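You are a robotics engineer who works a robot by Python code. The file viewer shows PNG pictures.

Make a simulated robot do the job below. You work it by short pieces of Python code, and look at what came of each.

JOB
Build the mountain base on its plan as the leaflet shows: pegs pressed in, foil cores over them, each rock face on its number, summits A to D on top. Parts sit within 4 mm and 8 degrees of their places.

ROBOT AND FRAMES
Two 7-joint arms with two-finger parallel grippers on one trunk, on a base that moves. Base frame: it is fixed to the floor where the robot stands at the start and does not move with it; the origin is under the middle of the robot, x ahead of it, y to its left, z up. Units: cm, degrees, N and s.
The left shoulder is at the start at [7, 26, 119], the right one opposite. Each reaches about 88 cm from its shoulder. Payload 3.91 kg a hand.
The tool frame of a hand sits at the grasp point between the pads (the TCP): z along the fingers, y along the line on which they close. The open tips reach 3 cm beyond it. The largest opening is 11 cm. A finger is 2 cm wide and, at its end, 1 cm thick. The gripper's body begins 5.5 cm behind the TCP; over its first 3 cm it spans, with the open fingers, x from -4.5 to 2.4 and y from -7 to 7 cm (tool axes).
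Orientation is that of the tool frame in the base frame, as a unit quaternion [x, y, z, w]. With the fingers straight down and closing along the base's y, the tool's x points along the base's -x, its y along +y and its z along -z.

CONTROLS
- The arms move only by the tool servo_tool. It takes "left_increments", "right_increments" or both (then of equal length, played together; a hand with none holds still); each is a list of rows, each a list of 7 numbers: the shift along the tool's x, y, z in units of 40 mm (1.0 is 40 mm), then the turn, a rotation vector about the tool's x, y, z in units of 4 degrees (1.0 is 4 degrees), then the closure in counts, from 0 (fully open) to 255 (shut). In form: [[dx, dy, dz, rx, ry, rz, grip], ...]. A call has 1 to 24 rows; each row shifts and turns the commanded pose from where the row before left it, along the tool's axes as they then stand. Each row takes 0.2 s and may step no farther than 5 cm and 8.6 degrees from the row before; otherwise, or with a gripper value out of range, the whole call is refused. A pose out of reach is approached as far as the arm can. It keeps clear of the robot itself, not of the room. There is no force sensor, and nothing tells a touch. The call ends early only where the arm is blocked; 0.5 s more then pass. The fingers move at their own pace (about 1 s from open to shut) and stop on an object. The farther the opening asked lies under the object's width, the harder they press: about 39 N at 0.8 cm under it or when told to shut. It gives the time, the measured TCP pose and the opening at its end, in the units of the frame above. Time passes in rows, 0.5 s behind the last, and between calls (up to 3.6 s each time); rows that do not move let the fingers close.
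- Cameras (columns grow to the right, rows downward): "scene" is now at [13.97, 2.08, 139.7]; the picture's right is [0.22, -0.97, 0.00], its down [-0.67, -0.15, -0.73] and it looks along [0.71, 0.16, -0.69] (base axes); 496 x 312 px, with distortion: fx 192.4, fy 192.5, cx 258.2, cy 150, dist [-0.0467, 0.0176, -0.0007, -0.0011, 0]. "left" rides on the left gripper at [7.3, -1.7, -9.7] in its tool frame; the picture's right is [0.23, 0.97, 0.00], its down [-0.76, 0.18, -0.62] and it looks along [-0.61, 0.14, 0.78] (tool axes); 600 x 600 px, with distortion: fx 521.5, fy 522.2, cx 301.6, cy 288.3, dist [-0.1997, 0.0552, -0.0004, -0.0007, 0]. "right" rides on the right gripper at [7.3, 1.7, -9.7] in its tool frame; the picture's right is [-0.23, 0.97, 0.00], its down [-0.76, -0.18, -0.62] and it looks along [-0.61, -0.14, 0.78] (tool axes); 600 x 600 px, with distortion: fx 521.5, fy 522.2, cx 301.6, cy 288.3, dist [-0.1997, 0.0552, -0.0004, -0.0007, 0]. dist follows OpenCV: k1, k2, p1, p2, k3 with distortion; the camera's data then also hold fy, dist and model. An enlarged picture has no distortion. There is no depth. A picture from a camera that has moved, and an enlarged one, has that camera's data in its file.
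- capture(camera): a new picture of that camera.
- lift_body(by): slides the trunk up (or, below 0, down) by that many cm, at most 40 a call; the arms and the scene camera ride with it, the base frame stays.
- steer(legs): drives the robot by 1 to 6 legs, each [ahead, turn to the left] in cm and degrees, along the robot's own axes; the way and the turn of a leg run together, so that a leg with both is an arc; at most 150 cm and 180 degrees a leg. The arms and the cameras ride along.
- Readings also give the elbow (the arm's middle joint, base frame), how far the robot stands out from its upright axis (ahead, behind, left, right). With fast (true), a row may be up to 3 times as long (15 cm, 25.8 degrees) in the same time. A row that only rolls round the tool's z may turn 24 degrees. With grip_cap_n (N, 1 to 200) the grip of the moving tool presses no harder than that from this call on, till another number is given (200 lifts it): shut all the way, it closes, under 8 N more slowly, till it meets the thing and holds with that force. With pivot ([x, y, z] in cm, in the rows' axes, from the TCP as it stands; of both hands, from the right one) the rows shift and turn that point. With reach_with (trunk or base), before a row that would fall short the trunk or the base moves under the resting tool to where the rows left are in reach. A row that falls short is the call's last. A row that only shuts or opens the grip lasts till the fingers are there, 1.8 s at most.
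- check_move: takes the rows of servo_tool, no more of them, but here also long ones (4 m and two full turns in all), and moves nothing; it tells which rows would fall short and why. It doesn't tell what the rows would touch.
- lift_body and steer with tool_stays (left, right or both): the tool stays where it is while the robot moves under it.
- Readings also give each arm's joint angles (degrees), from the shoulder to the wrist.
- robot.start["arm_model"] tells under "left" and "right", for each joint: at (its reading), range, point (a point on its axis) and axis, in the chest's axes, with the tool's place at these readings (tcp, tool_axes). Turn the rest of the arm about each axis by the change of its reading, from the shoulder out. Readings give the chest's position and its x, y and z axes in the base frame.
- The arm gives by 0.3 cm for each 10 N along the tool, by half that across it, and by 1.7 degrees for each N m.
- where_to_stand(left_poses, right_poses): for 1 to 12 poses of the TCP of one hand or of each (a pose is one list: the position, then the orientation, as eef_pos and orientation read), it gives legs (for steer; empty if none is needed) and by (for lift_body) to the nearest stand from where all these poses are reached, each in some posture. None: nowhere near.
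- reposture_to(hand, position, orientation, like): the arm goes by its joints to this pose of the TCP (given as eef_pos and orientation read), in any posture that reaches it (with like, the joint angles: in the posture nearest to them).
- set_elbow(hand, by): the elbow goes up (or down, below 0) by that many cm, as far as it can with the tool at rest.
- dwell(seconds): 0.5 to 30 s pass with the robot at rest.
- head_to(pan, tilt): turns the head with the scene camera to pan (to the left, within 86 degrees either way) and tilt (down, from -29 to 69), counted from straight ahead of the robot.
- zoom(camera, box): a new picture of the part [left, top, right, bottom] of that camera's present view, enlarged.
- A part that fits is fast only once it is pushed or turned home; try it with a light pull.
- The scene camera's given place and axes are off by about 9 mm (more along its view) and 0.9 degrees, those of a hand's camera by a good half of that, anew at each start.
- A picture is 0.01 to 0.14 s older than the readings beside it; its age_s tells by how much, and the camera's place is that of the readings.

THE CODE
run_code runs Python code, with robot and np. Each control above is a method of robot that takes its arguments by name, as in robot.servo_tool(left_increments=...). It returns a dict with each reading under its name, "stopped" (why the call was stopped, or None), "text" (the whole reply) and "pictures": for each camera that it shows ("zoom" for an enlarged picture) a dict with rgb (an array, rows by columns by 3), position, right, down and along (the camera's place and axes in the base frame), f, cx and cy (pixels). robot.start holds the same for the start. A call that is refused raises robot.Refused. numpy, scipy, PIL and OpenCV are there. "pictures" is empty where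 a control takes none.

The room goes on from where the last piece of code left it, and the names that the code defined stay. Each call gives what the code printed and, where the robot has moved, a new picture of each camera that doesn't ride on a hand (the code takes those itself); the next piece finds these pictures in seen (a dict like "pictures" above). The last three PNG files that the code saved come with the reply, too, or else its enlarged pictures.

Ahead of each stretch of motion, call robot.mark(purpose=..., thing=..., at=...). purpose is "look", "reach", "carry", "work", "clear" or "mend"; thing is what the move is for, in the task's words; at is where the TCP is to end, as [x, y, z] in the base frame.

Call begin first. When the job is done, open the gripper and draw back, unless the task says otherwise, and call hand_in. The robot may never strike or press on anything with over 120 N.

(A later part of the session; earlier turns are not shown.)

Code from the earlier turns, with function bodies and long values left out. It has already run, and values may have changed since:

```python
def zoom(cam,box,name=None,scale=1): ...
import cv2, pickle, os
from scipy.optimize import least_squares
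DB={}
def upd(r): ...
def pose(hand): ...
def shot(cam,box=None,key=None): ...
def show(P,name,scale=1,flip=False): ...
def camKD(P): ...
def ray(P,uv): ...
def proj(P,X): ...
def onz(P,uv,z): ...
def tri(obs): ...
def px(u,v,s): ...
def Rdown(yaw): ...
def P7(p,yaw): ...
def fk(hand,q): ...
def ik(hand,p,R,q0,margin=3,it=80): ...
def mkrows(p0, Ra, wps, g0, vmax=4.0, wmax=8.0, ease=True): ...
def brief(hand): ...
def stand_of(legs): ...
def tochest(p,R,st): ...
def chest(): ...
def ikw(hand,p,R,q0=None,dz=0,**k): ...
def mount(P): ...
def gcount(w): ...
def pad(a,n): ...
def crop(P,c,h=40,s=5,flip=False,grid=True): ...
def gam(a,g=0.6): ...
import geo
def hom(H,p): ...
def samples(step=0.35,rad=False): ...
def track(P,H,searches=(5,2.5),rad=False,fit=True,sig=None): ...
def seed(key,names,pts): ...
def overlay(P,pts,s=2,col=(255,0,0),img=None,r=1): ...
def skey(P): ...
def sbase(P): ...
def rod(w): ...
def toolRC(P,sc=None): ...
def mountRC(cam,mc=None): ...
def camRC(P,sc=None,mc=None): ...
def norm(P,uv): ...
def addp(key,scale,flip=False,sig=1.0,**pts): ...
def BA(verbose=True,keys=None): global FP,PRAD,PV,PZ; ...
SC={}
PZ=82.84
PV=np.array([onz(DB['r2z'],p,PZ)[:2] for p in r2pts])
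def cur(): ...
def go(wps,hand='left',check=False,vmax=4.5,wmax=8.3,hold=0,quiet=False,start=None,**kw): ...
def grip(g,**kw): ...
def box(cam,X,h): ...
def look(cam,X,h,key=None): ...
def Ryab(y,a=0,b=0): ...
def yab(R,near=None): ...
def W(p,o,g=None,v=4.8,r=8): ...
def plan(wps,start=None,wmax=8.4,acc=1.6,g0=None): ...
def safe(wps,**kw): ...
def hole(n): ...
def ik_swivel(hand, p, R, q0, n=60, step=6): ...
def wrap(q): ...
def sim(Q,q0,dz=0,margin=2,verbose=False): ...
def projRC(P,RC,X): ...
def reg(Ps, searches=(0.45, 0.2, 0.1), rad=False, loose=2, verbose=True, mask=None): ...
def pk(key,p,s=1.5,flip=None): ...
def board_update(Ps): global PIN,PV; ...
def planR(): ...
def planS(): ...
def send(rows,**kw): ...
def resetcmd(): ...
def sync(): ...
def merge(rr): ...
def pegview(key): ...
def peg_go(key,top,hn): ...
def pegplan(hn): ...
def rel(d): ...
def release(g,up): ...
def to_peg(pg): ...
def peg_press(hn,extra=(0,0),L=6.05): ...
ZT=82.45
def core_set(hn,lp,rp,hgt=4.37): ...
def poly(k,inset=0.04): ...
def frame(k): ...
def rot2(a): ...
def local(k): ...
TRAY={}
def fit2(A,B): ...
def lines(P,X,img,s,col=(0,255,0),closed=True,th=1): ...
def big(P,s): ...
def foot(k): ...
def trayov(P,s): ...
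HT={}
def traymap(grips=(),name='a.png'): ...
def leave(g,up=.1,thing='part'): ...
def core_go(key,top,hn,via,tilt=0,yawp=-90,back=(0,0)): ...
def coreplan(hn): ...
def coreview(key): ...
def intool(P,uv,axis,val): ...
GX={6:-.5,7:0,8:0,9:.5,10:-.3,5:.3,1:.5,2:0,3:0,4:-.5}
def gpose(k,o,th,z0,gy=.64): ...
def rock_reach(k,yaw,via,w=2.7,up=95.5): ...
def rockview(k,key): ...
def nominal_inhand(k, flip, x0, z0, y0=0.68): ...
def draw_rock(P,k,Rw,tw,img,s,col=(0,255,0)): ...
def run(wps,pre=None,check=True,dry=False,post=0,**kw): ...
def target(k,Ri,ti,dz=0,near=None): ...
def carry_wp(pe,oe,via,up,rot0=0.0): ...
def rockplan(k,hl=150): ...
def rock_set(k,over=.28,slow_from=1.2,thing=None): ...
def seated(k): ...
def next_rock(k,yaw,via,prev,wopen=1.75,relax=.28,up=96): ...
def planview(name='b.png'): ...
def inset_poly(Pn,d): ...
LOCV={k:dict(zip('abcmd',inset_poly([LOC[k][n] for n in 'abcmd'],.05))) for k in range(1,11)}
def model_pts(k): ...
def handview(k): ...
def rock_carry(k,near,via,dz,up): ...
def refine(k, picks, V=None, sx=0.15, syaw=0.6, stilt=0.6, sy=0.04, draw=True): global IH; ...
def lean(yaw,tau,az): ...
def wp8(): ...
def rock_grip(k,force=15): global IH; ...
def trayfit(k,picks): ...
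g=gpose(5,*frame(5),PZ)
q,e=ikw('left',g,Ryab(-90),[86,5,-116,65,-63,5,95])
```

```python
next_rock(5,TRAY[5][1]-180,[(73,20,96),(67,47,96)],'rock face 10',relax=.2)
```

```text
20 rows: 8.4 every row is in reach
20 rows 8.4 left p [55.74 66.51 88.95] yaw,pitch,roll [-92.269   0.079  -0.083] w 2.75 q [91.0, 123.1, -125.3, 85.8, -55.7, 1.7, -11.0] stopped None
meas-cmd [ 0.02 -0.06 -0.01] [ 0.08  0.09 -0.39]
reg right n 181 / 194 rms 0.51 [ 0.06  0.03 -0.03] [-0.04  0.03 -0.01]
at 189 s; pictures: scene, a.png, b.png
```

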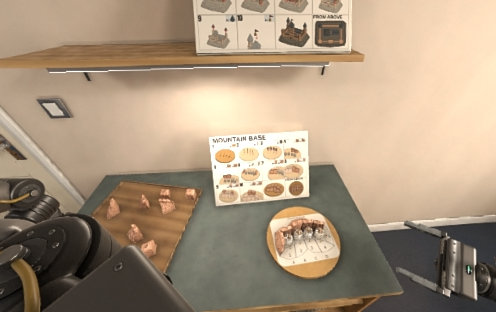

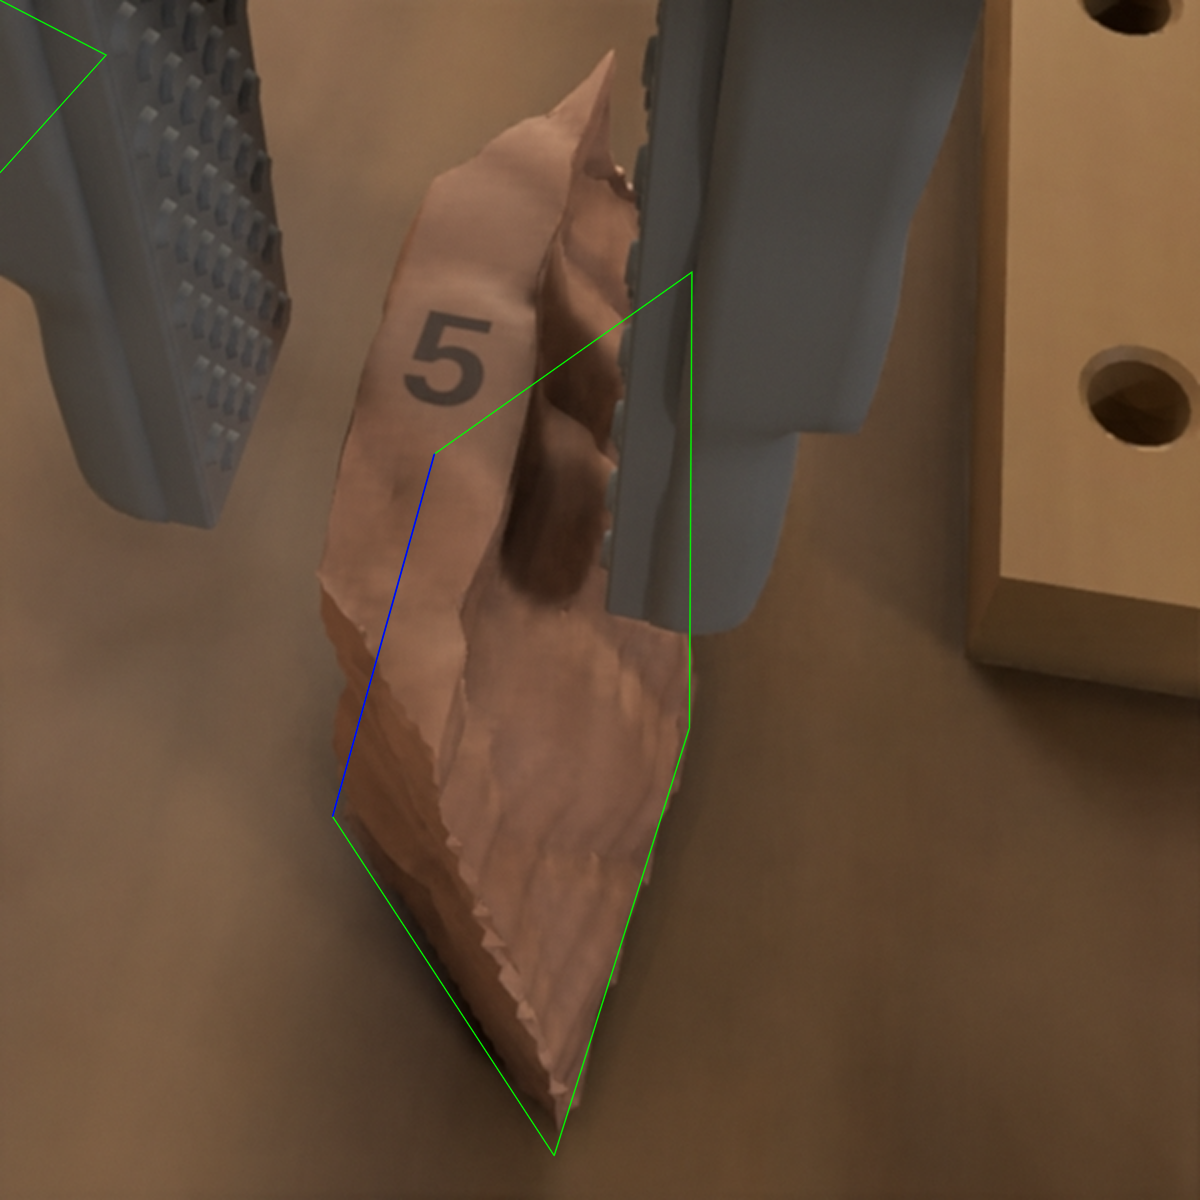

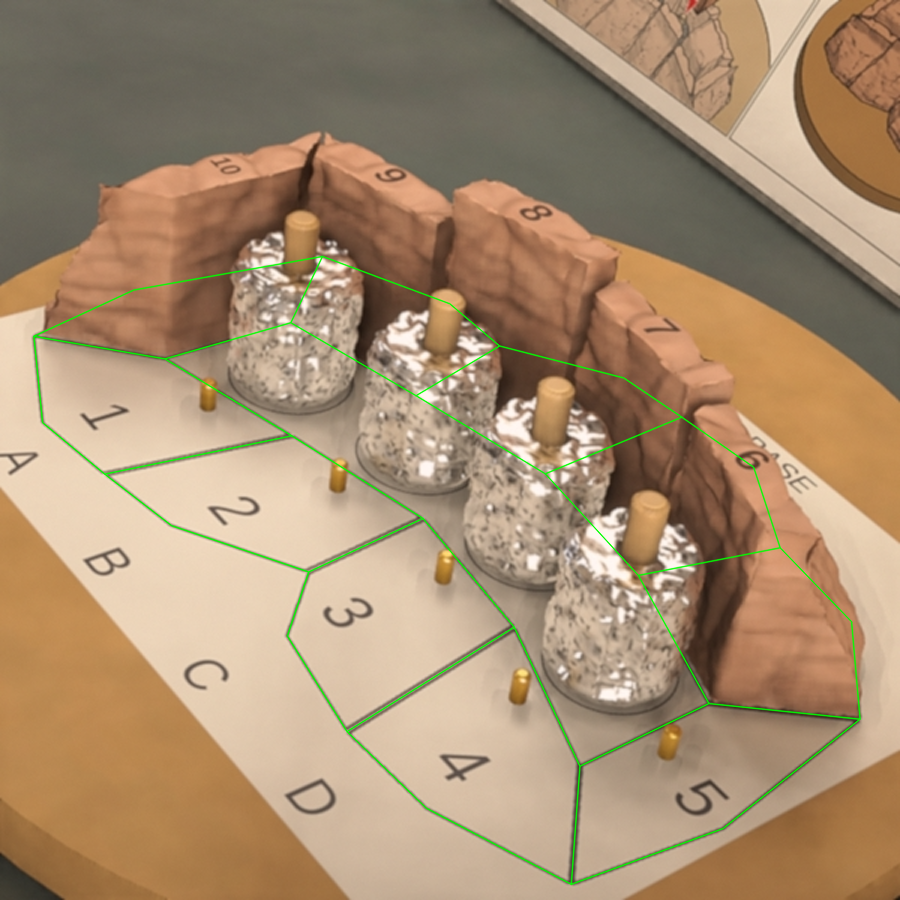

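```python
trayfit(5,[('a',pk('g5',(338,815),2)),('d',pk('g5',(562,1142),2)),('L',pk('g5',(448,359),2)),('m',pk('g5',(696,720),2))])
rock_grip(5)
rock_carry(5,-343,[(67,47),(72,20)],5.7,97.7)
```

```text
5 [56.32  66.183] 88.9 [0.06 0.02 0.05 0.09]
offset local [0.06 0.07] dz 0.01 yaw 1.2
left p [55.78 66.48 88.91] yaw,pitch,roll [-91.945   0.08   -0.082] w 1.25 q [91.1, 123.0, -125.3, 85.9, -55.7, 1.6, -10.6] stopped None
24 rows: 12.5 every row is in reach
24 rows 12.5 left p [ 73.43 -19.21  96.07] yaw,pitch,roll [16.682  0.13  -0.097] w 1.25 q [93.8, 1.6, -117.1, 73.4, -64.8, 11.3, -152.3] stopped None
meas-cmd [-0.11 -0.14  0.01] [-0.16  0.07 -0.03]
reg left n 249 / 258 rms 0.51 [-0.03 -0.1  -0.1 ] [-0.04  0.06  0.03]
reg right n 175 / 192 rms 0.46 [ 0.11  0.07 -0.04] [-0.02  0.02 -0.02]
reg scene n 170 / 175 rms 0.45 [ 0.01  0.   -0.02] [0.02 0.04 0.01]
rock - place [-0.14 -0.1   5.74] rot [-0.19 -0.03 -0.14]
at 196 s; pictures: scene, a.png, b.png, c.png
```

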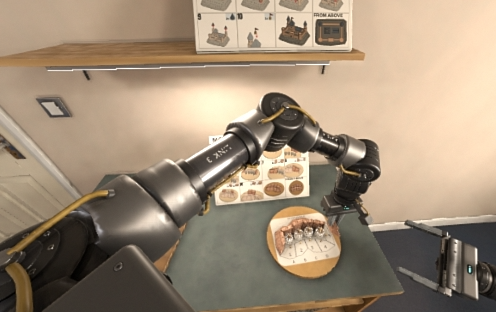

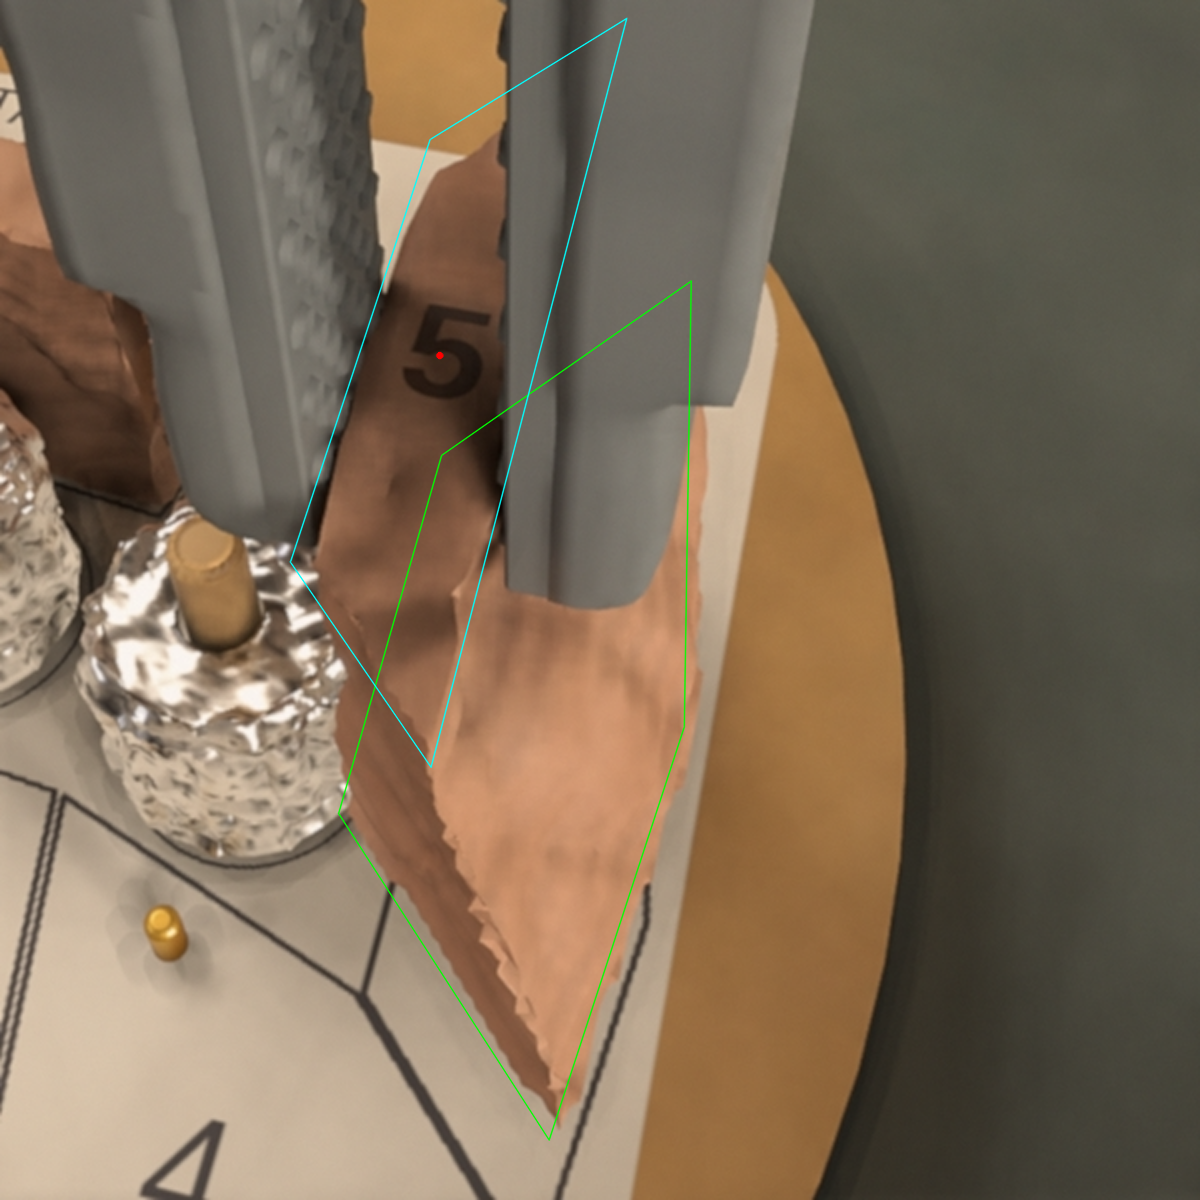

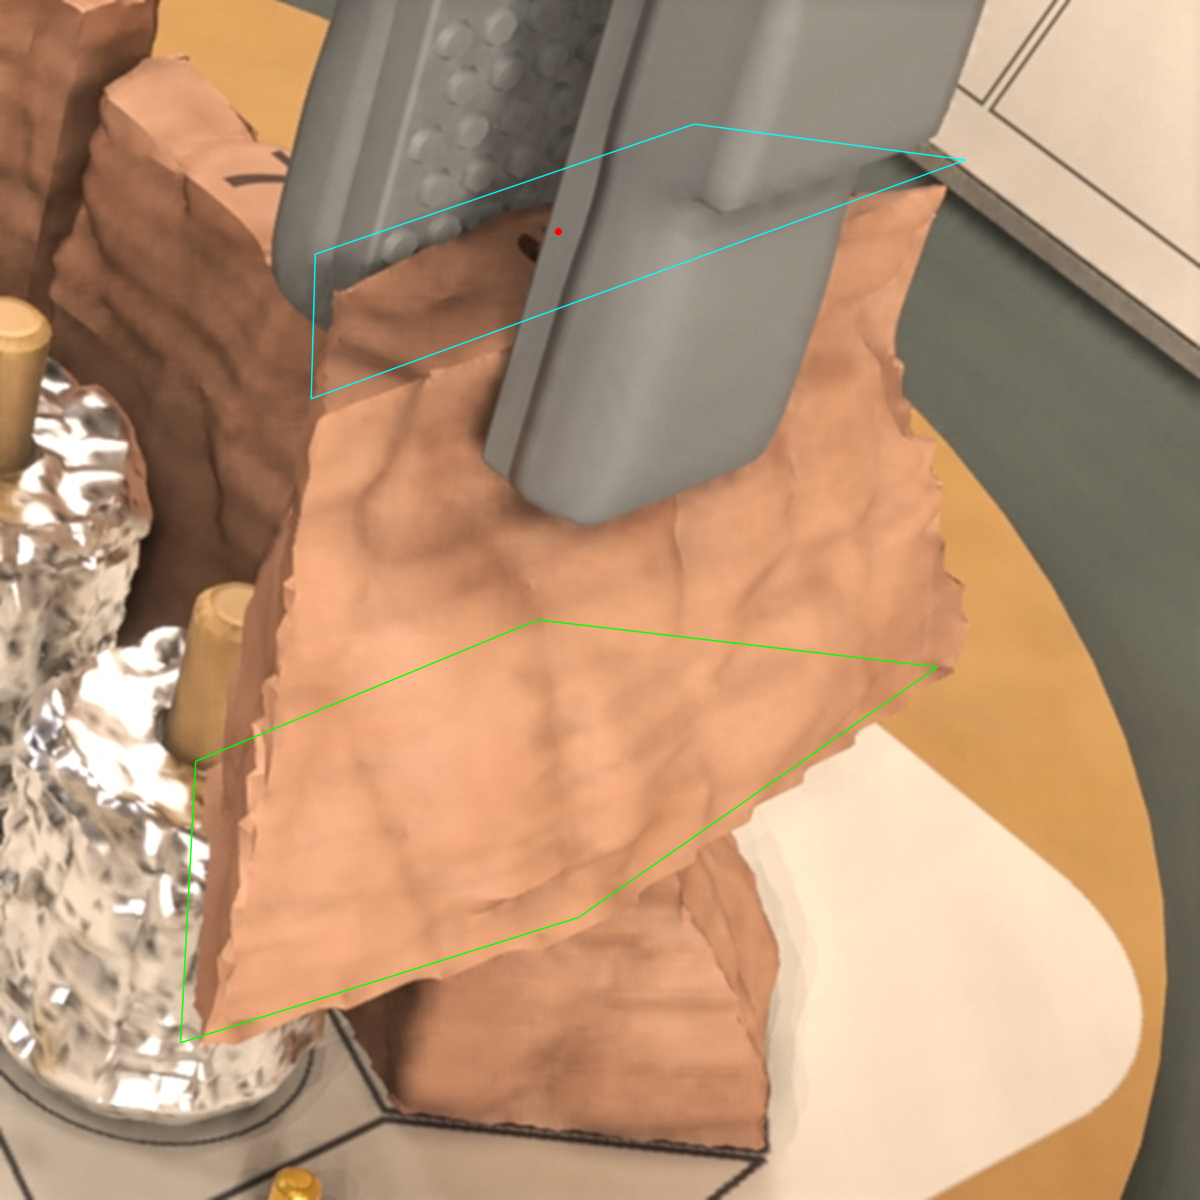

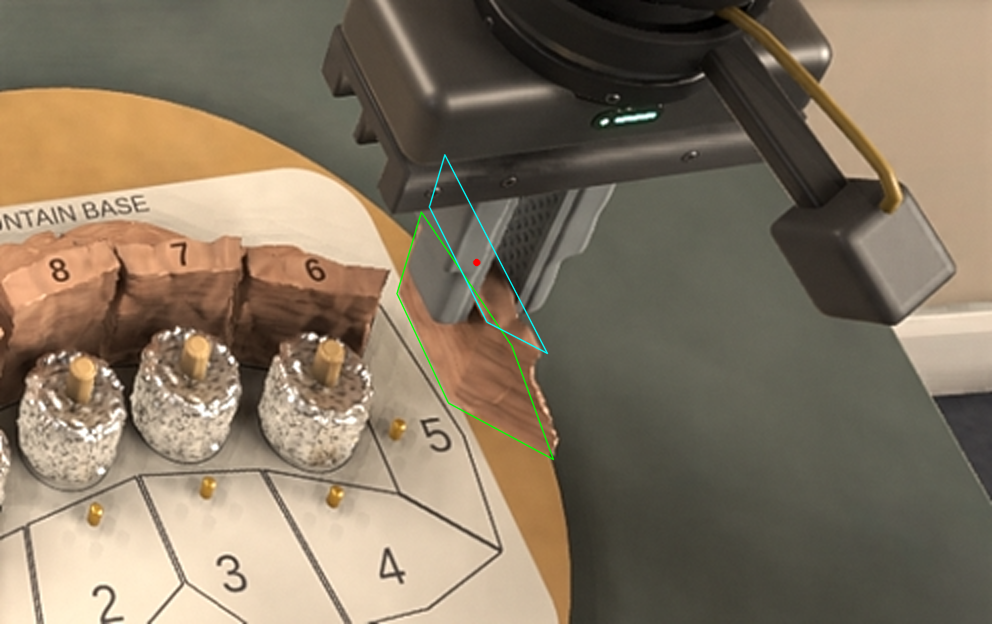

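```python
refine(5,[('a',pk('pl',(348,812),2)),('d',pk('pl',(560,1135),2)),('ad',pk('pl',(440,945),2)),('dm',pk('pl',(650,875),2)),('m',pk('pl',(696,720),2)),('d',pk('pr',(200,1046),2)),('dm',pk('pr',(440,979),2)),('m',pk('pr',(590,930),2)),('cm',pk('pr',(805,782),2)),('c',pk('pr',(955,672),2)),('b',pk('ps',(401,292),2)),('a',pk('ps',(451,402),2)),('d',pk('ps',(555,455),2))],stilt=1.0)
rock_set(5)
```

```text
refine rot [ 1.12  0.02 -0.12] shift [-0.05  0.03 -0.03] res [ 0.04  0.    0.03  0.    0.   -0.01  0.02  0.02 -0.03  0.03 -0.05  0.01 -0.06  0.04 -0.02  0.02 -0.05  0.02 -0.03 -0.01  0.03  0.04]
corr [ 0.1   0.05 -5.71] [1.27 0.36 0.25]
6 rows 8.4 left p [ 73.62 -19.11  90.34] yaw,pitch,roll [17.135 -0.023  0.923] w 1.25 q [87.8, -1.1, -120.8, 65.9, -61.6, 10.5, -155.1] stopped None
reg left n 183 / 198 rms 0.63 [ 0.15 -0.15 -0.09] [-0.06  0.05  0.01]
rock - place [ 0.04  0.04 -0.04] rot [-0.07 -0.26  0.26] lag [-0.1  -0.01  0.27]
reg right n 138 / 153 rms 0.58 [ 0.01  0.08 -0.02] [ 0.03 -0.02 -0.  ]
at 198 s; pictures: scene, a.png, b.png
```

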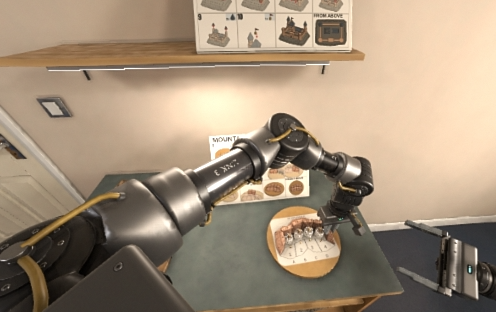

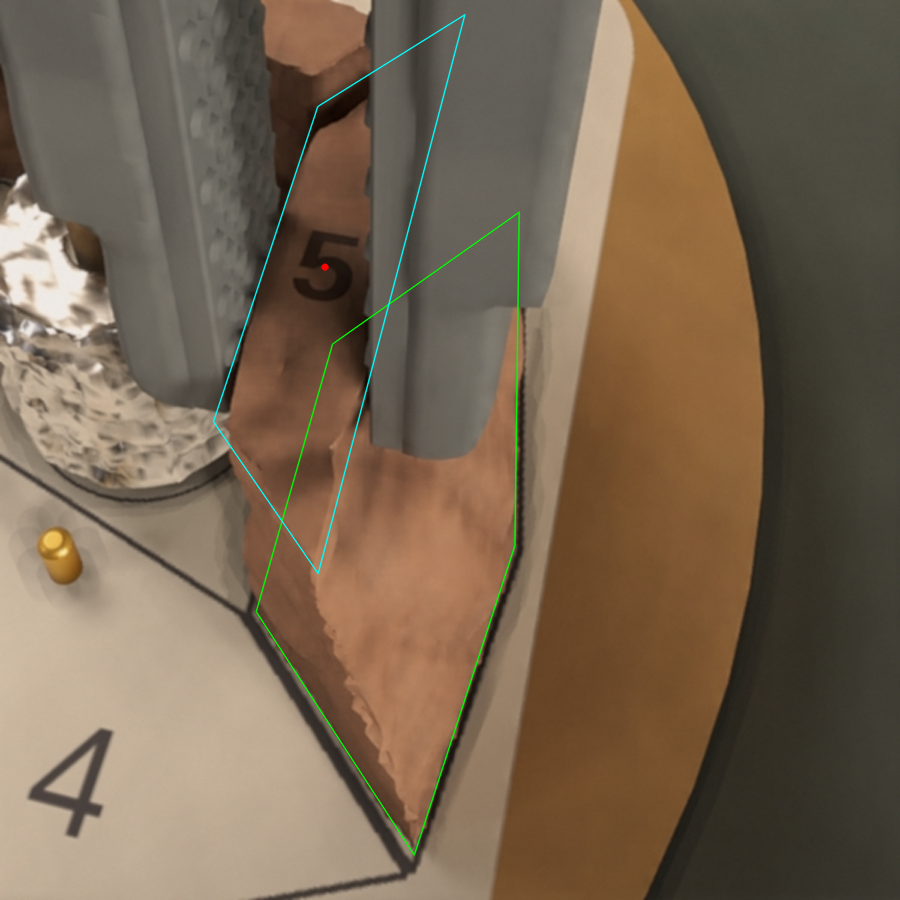

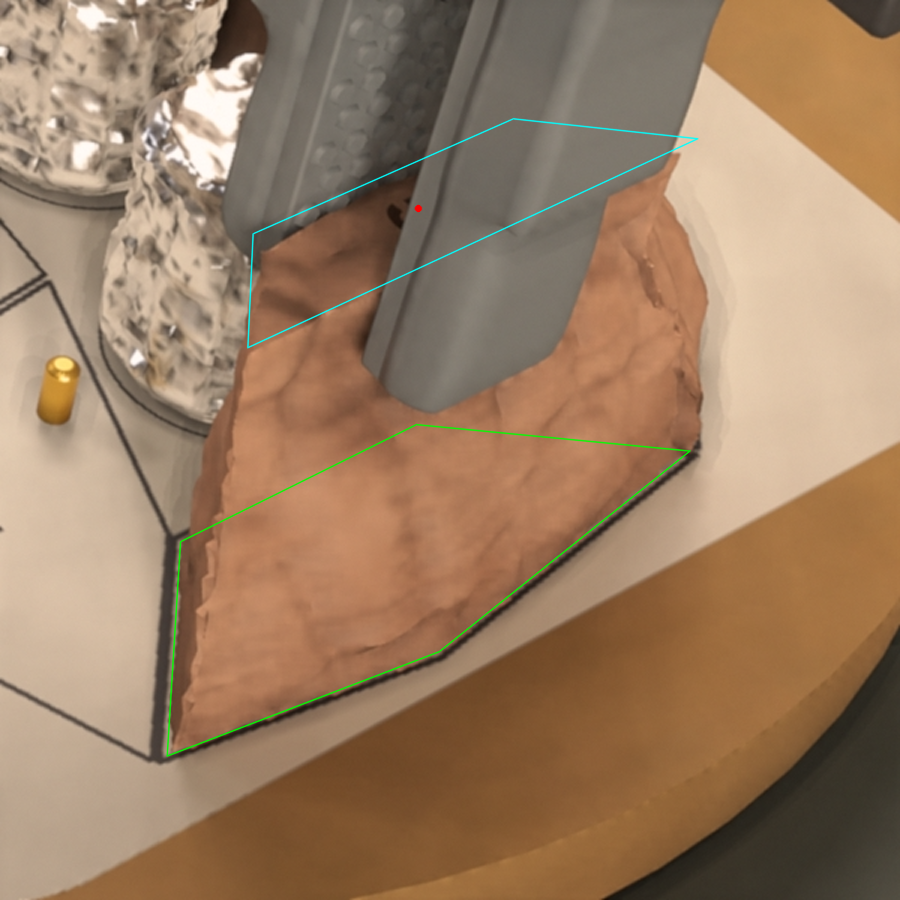

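```python
GX[1]=.35;GX[4]=-.35
trayfit(1,[('b',pk('s17a',(927,398),2.5)),('c',pk('s17a',(762,410),2.5)),('L',pk('s17a',(838,264),2.5)),('b',pk('s2t',(560,323),2.5)),('c',pk('s2t',(452,331),2.5)),('L',pk('l15zf',(137,776)))])
next_rock(1,TRAY[1][1]-180,[(74,20,96)],'rock face 5',relax=.27)
```

```text
1 [77.872 55.83 ] 37.4 [0.1  0.14 0.13 0.08 0.02 0.07]
24 rows: 10.5 every row is in reach
24 rows 10.5 left p [77.88 56.6  89.03] yaw,pitch,roll [-142.659   -0.181   -0.182] w 2.65 q [77.6, 90.3, -115.0, 73.1, -53.9, 10.3, -38.9] stopped None
meas-cmd [ 0.05 -0.02 -0.03] [ 0.04  0.24 -0.13]
reg right n 146 / 153 rms 0.64 [ 0.02  0.02 -0.1 ] [-0.05 -0.04  0.02]
at 204 s; pictures: scene, a.png, b.png
```

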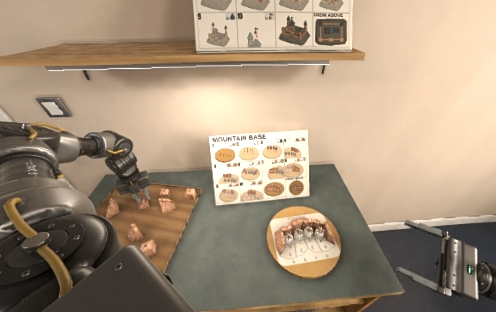

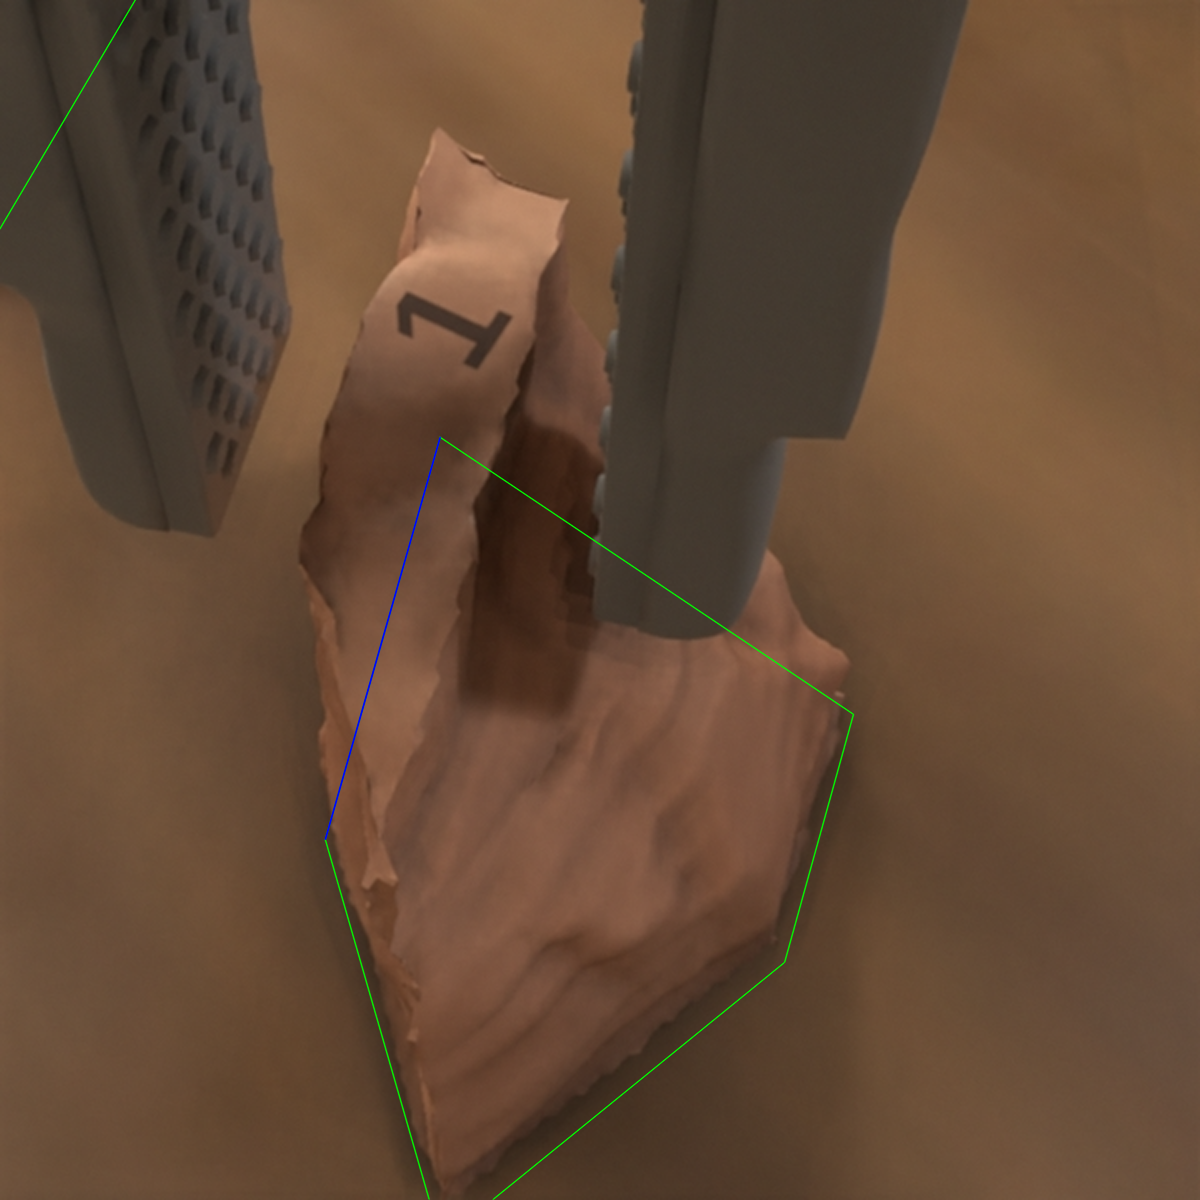

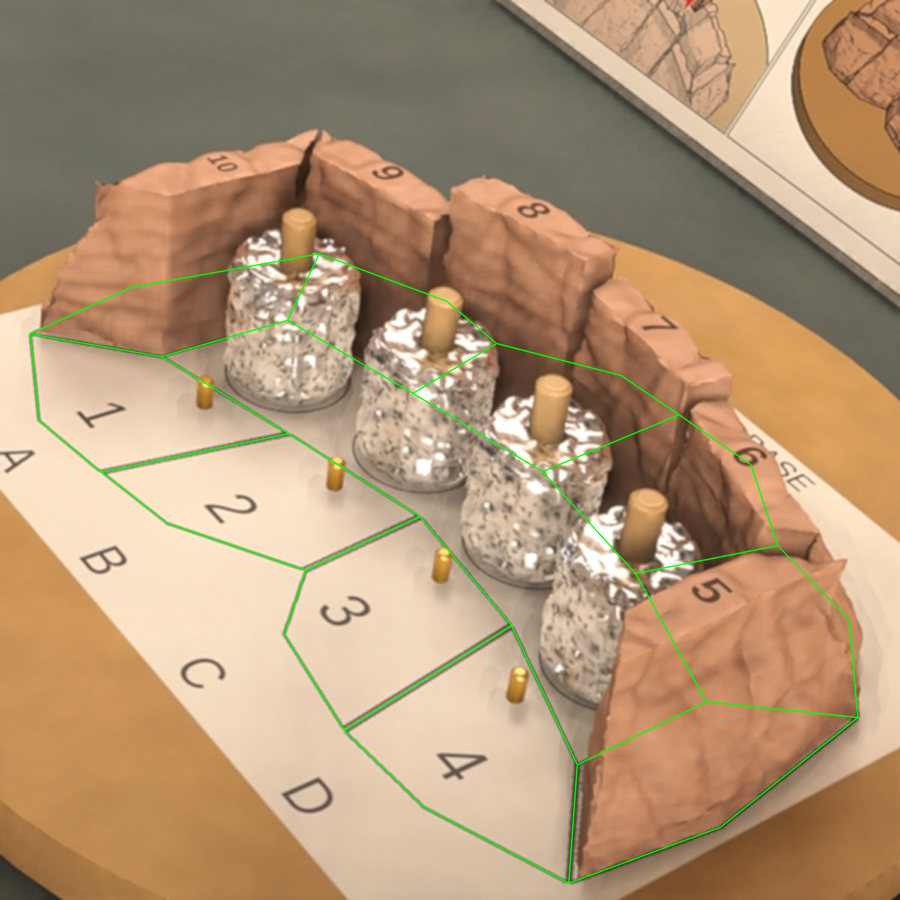

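```python
from scipy.ndimage import map_coordinates,gaussian_filter,gaussian_filter1d
def ortho(P,x0=58,y0=-26,w=30,h=31,s=25):
    xs=x0+np.arange(w*s)/s;ys=y0+np.arange(h*s)/s;X,Y=np.meshgrid(xs,ys,indexing='ij')
    uv=projRC(P,camRC(P),np.c_[X.ravel(),Y.ravel(),np.full(X.size,PZ)]).reshape(*X.shape,2).astype(np.float32)
    return cv2.remap(P['rgb'],uv[...,0],uv[...,1],cv2.INTER_CUBIC)
def stepedge(P,pts,nrm,search,sig=1.3):
    # paper (whitish) inside, board (orange) outside; nrm points outward
    a=P['rgb'].astype(float);g=gaussian_filter(a[...,2],.7);r=gaussian_filter(a[...,0],.7);H,W_=g.shape
    s=np.arange(-search-4*sig,search+4*sig+.01,.25);out=[]
    for i,(p,n_) in enumerate(zip(pts,nrm)):
        if not(8<p[0]<W_-9 and 8<p[1]<H-9): continue
        t=np.array([-n_[1],n_[0]]);pr=0;pq=0
        for k in(-1.5,0,1.5):
            q=p+s[:,None]*n_+k*t;pr=pr+map_coordinates(g,[q[:,1],q[:,0]],order=1,mode='nearest')/3;pq=pq+map_coordinates(r,[q[:,1],q[:,0]],order=1,mode='nearest')/3
        d=-gaussian_filter1d(pr,sig*4,order=1,mode='nearest');j=np.argmax(np.where(np.abs(s)<=search,d,-1e9))
        if abs(s[j])>=search-.2: continue
        o=int(sig*4*3);ia,ib=max(j-o,0),min(j+o,len(s)-1)
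        if pr[ia]/pq[ia]<.68 or pr[ia]<110 or pr[ib]/pq[ib]>.6 or pq[ib]<.62*pq[ia] or pq[ib]<110: continue
        dj=0.5*(d[j-1]-d[j+1])/(d[j-1]-2*d[j]+d[j+1]);out.append((i,p+(s[j]+dj*.25)*n_))
    return out
Ps=DB['s14z'];O=ortho(Ps);m=((O[...,2]/(O[...,0]+1.)>.7)&(O[...,0]>200)).astype(np.uint8)
cn=max(cv2.findContours(m,cv2.RETR_EXTERNAL,cv2.CHAIN_APPROX_NONE)[0],key=cv2.contourArea);hull=cv2.convexHull(cn)[:,0].astype(float)
hp=np.c_[58+hull[:,1]/25,-26+hull[:,0]/25];hp=np.r_[hp,hp[:1]];sl=np.r_[0,np.cumsum(np.linalg.norm(np.diff(hp,axis=0),axis=1))]
u=np.arange(0,sl[-1],.3);PO=np.c_[np.interp(u,sl,hp[:,0]),np.interp(u,sl,hp[:,1])]
def outn(PO):
    t=np.roll(PO,-2,0)-np.roll(PO,2,0);t/=np.linalg.norm(t,axis=1)[:,None];nn=np.c_[t[:,1],-t[:,0]];return nn*np.sign((nn*(PO-PO.mean(0))).sum(1))[:,None]
def outline_obs(P,RC,se):
    X=np.c_[PO,np.full(len(PO),PZ)];N=np.c_[outn(PO),np.zeros(len(PO))];T_=np.cross([0,0,1],N)
    Y=(X-RC[1])@RC[0];vis=(np.abs(Y[:,:2]/Y[:,2:]).max(1)<(1.0 if P['cam']!='scene' else 2))&(Y[:,2]>0)
    p=projRC(P,RC,X);t=projRC(P,RC,X+.01*T_)-p;o_=projRC(P,RC,X+.01*N)-p;sc=np.median(np.linalg.norm(t[vis],axis=1))*100 if vis.any() else 20
    t/=np.linalg.norm(t,axis=1)[:,None];nr=np.c_[-t[:,1],t[:,0]];nr*=np.sign((nr*o_).sum(1))[:,None];p[~vis]=-100
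    o=stepedge(P,p,nr,max(2,se*sc),max(1.3,sc*.02));idx=np.array([a for a,b in o],int)
    return idx,np.array([b for a,b in o]).reshape(-1,2),nr[idx],sc,X
cur_r=shot('right',[110,150,420,400]);reg([cur_r,planR()]);cur_s=planS();reg(cur_s)
offs=[]
for P in (DB['s14z'],DB['s13z'],DB['r14z'],DB['r18z'],cur_r,cur_s):
    idx,uv,nr,sc,X=outline_obs(P,camRC(P),.25);o=np.full(len(PO),np.nan)
    o[idx]=[(onz(P,q,PZ)[:2]-PO[i])@outn(PO)[i] for i,q in zip(idx,uv)];offs.append(o)
offs=np.array(offs);med=np.nanmedian(offs,0);print([(int(np.isfinite(o).sum()),round(np.nanmean(o-med),3),round(np.nanstd(o-med),3)) for o in offs],np.isfinite(med).sum(),len(PO))
POK=np.isfinite(med);PO=PO+outn(PO)*np.nan_to_num(med)[:,None]
im=O.copy()
for q in PO[POK]: cv2.circle(im,(int(round((q[1]+26)*25)),int(round((q[0]-58)*25))),1,(255,0,0),-1)
show(im,'a.png',1.2,True)
```

```text
reg right n 254 / 271 rms 0.54 [ 0.12 -0.02 -0.05] [-0.03 -0.05 -0.05]
reg scene n 133 / 140 rms 0.37 [ 0.03 -0.01 -0.02] [ 0.01  0.01 -0.01]
code84:40: RuntimeWarning: All-NaN slice encountered
  offs=np.array(offs);med=np.nanmedian(offs,0);print([(int(np.isfinite(o).sum()),round(np.nanmean(o-med),3),round(np.nanstd(o-med),3)) for o in offs],np.isfinite(med).sum(),len(PO))
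[(211, np.float64(0.001), np.float64(0.002)), (133, np.float64(-0.001), np.float64(0.005)), (71, np.float64(-0.005), np.float64(0.041)), (115, np.float64(-0.0), np.float64(0.033)), (137, np.float64(0.005), np.float64(0.009)), (179, np.float64(-0.003), np.float64(0.003))] 236 253
at 204 s; pictures: a.png
```

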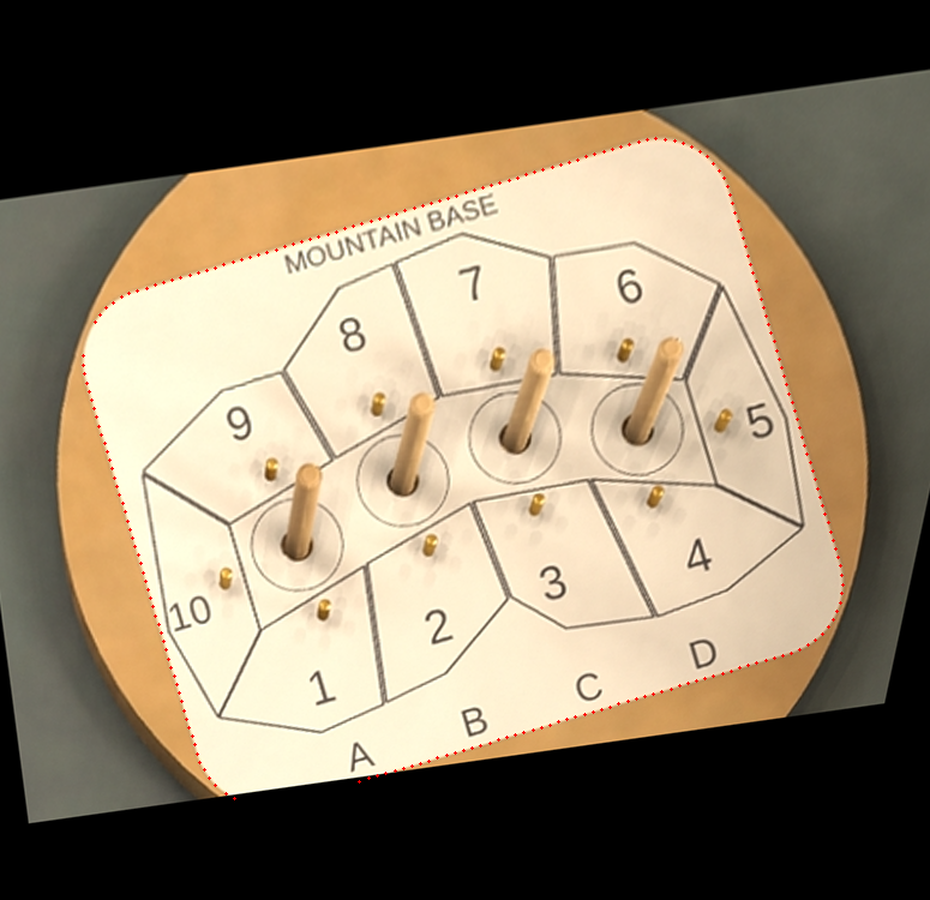

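```python
POK&=PO[:,0]>60.2
PLACED={5,6,7,8,9,10}
def reg(Ps,searches=(.35,.15,.08),loose=2,verbose=True):
    if isinstance(Ps,dict): Ps=[Ps]
    S=samples(0.25);ok=np.array([b>=0 and ((int(a)%10+1) not in PLACED) for a,b in S[:,:2]]);S=S[ok]
    X=np.c_[S[:,2:4],np.full(len(S),PZ)];Xt=X+0.01*np.c_[S[:,4:6],np.zeros(len(S))]
    x=SC.get(skey(Ps[0]),np.zeros(6)).copy();sd=np.array([np.radians(.12)]*3+[.05]*3)*loose
    for se in searches:
        ob=[]
        for P in Ps:
            RC=camRC(P,x)
            idx,uv,nr,sc,XO=outline_obs(P,RC,se);k=POK[idx]
            if k.any(): ob.append((P,XO[idx[k]],uv[k],nr[k],sc))
            if not len(S): continue
            Y=(X-RC[1])@RC[0];vis=(np.abs(Y[:,:2]/Y[:,2:]).max(1)<(1.0 if P['cam']!='scene' else 2))&(Y[:,2]>0)
            p=projRC(P,RC,X);t=projRC(P,RC,Xt)-p;sc=np.median(np.linalg.norm(t[vis],axis=1))*100 if vis.any() else 20
            t/=np.linalg.norm(t,axis=1)[:,None];nr=np.c_[-t[:,1],t[:,0]];p[~vis]=-100
            o=geo.ridge(P,p,nr,max(2,se*sc),max(1.3,sc*0.022))
            if len(o): idx=np.array([a for a,b in o]);ob.append((P,X[idx],np.array([b for a,b in o]),nr[idx],sc))
        if sum(len(o[1]) for o in ob)<15: print('reg failed',Ps[0]['cam']);return None
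        def f(x): return np.concatenate([((projRC(P,camRC(P,x),XX)-uv)*nr).sum(1)/max(.6,sc*.015) for P,XX,uv,nr,sc in ob])
        fs=se/.06
        def g(x):
            e=f(x);return np.r_[np.sign(e)*fs*np.sqrt(np.log1p((e/fs)**2)),x/sd]
        x=least_squares(g,x,x_scale=sd).x
    e=f(x);SC[skey(Ps[0])]=x
    if verbose: print('reg',Ps[0]['cam'],'n',int((np.abs(e)<2.5).sum()),'/',len(e),'rms',round(e[np.abs(e)<2.5].std(),2),np.degrees(x[:3]).round(2),x[3:].round(2))
    return x
def planR(): return shot('right',[115,130,405,420])
def planS(): return look('scene',np.r_[PV.mean(0),PZ],32)
reg(planR());reg(planS())
trayfit(1,[('a',pk('g1',(332,835),2)),('m',pk('g1',(778,942),2)),('c',pk('g1',(843,695),2)),('L',pk('g1',(450,325),2)),('d',pk('g1',(440,1205),2))])
rock_grip(1)
rock_carry(1,-57,[(73,22)],5.2,96.5)
```

```text
reg right n 218 / 218 rms 0.18 [ 0.03  0.01 -0.08] [-0.03 -0.02 -0.01]
reg scene n 278 / 278 rms 0.11 [ 0.01  0.02 -0.02] [ 0.07  0.03 -0.02]
1 [77.82  55.732] 37.9 [0.07 0.01 0.05 0.03 0.07]
offset local [-0.14  0.02] dz 0.03 yaw 0.6
left p [77.85 56.68 89.2 ] yaw,pitch,roll [-142.659   -0.109   -0.037] w 1.25 q [77.5, 90.2, -114.9, 72.8, -53.9, 10.4, -39.0] stopped None
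16 rows: 8.4 every row is in reach
16 rows 8.4 left p [67.29 -5.28 95.56] yaw,pitch,roll [-57.386  -0.101   0.055] w 1.25 q [92.7, 21.1, -112.6, 112.0, -68.9, -5.8, 149.8] stopped None
meas-cmd [ 0.06  0.04 -0.03] [-0.13 -0.12 -0.03]
reg left n 405 / 405 rms 0.32 [-0.02 -0.18  0.05] [-0.1   0.04  0.05]
reg right n 215 / 215 rms 0.15 [0.01 0.08 0.06] [-0.02  0.01  0.02]
reg scene n 214 / 215 rms 0.21 [ 0.02  0.01 -0.  ] [ 0.05  0.03 -0.02]
rock - place [-0.    0.06  5.22] rot [-0.16 -0.29  0.01]
at 209 s; pictures: scene, a.png, b.png, c.png
```

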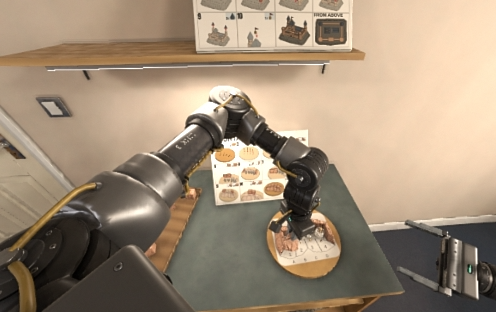

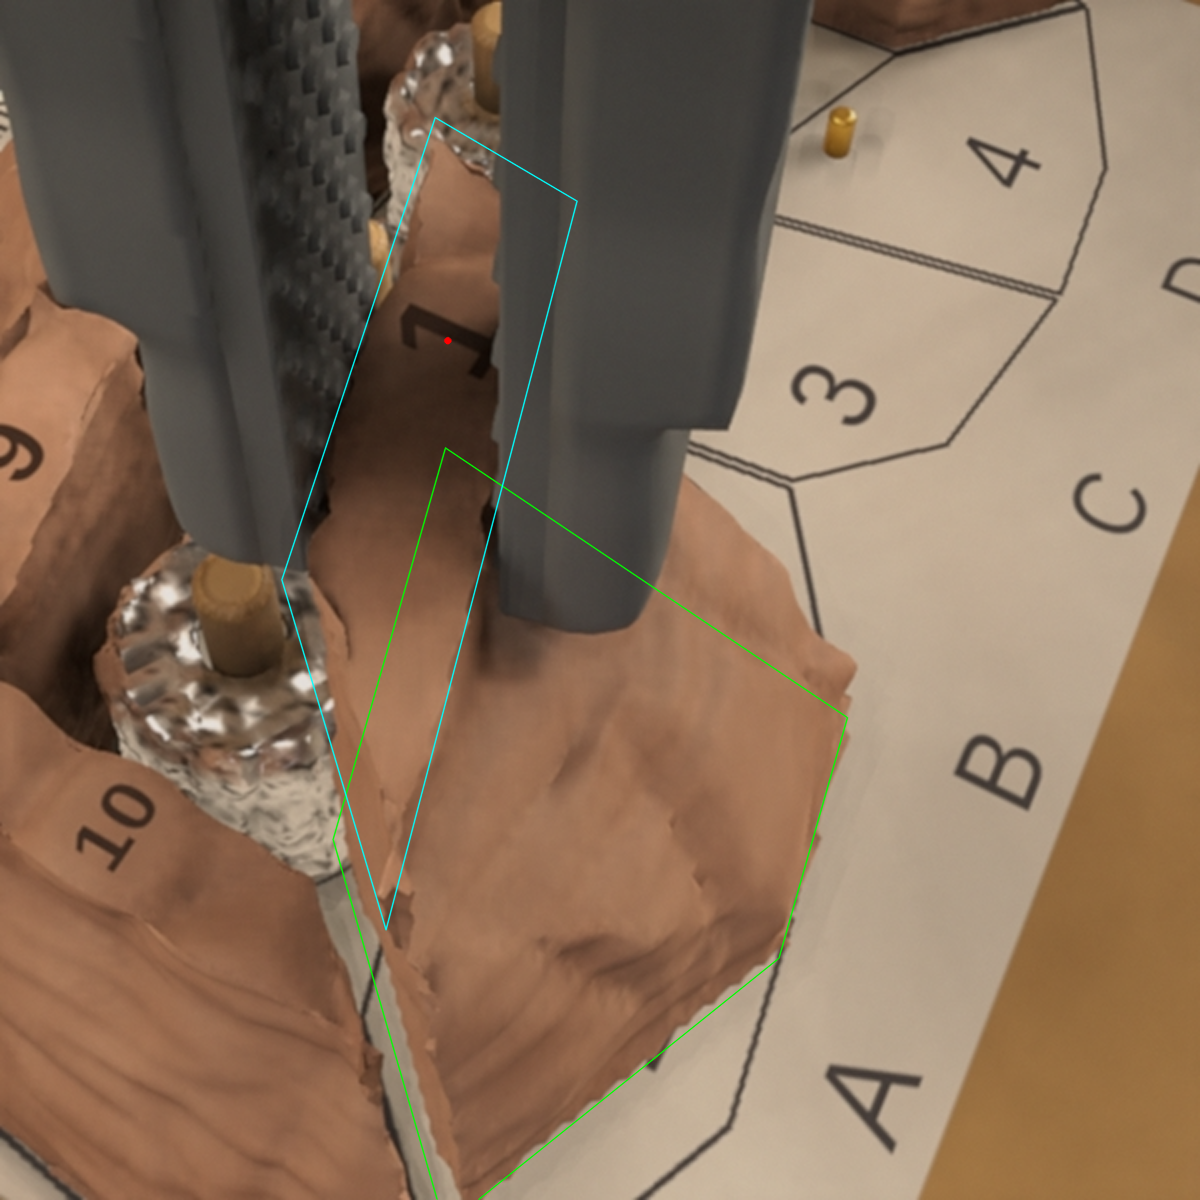

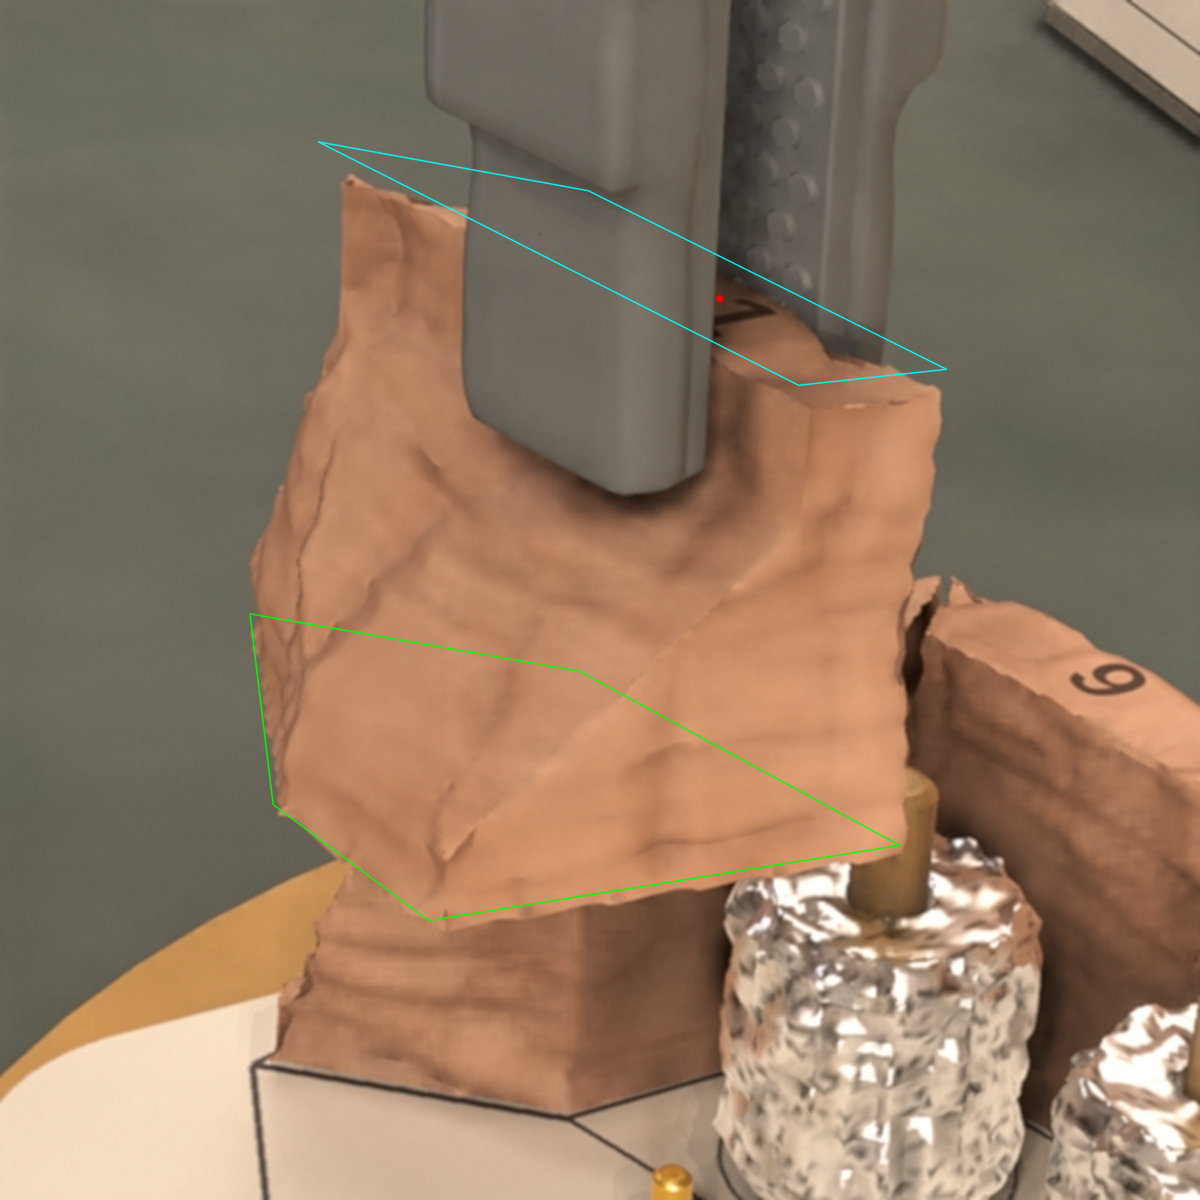

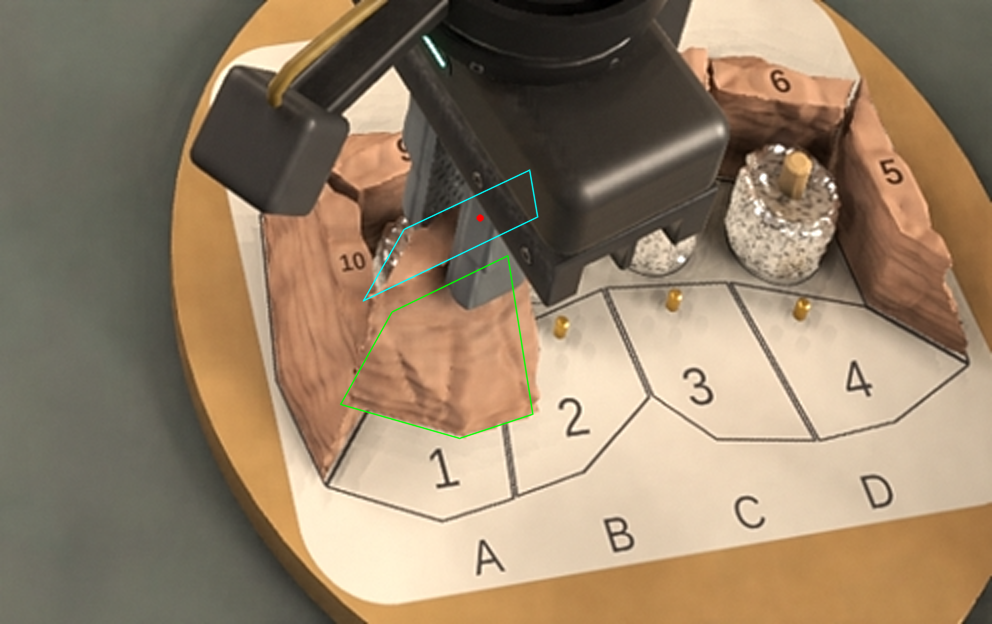

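```python
refine(1,[('ad',pk('pl',(348,852),2)),('ad',pk('pl',(440,1135),2)),('m',pk('pl',(784,948),2)),('c',pk('pl',(852,700),2)),('dm',pk('pl',(610,1090),2)),('m',pk('pr',(279,815),2)),('c',pk('pr',(444,930),2)),('b',pk('pr',(902,855),2)),('bc',pk('pr',(690,892),2)),('d',pk('ps',(346,405),2)),('m',pk('ps',(463,438),2)),('c',pk('ps',(538,410),2))],stilt=1.0)
rock_set(1);PLACED.add(1)
```

```text
refine rot [0.37 0.19 0.41] shift [-0.11  0.01 -0.04] res [-0.01  0.04  0.   -0.05  0.01  0.03 -0.02  0.01 -0.01 -0.05 -0.    0.05 -0.02  0.03 -0.02 -0.    0.03 -0.03  0.    0.07]
corr [-0.03  0.   -5.18] [ 0.52  0.09 -0.42]
6 rows 8.4 left p [67.28 -5.42 90.36] yaw,pitch,roll [-57.997   0.422   0.29 ] w 1.25 q [86.4, 19.9, -114.7, 106.3, -66.3, -10.1, 144.9] stopped None
reg left n 295 / 295 rms 0.34 [-0.02 -0.16  0.06] [-0.06  0.14  0.11]
rock - place [ 0.03  0.01 -0.04] rot [ 0.03  0.01 -0.1 ] lag [-0.01  0.1   0.27]
reg right n 196 / 196 rms 0.17 [-0.01  0.06 -0.03] [-0.01 -0.01  0.01]
at 211 s; pictures: scene, a.png, b.png
```

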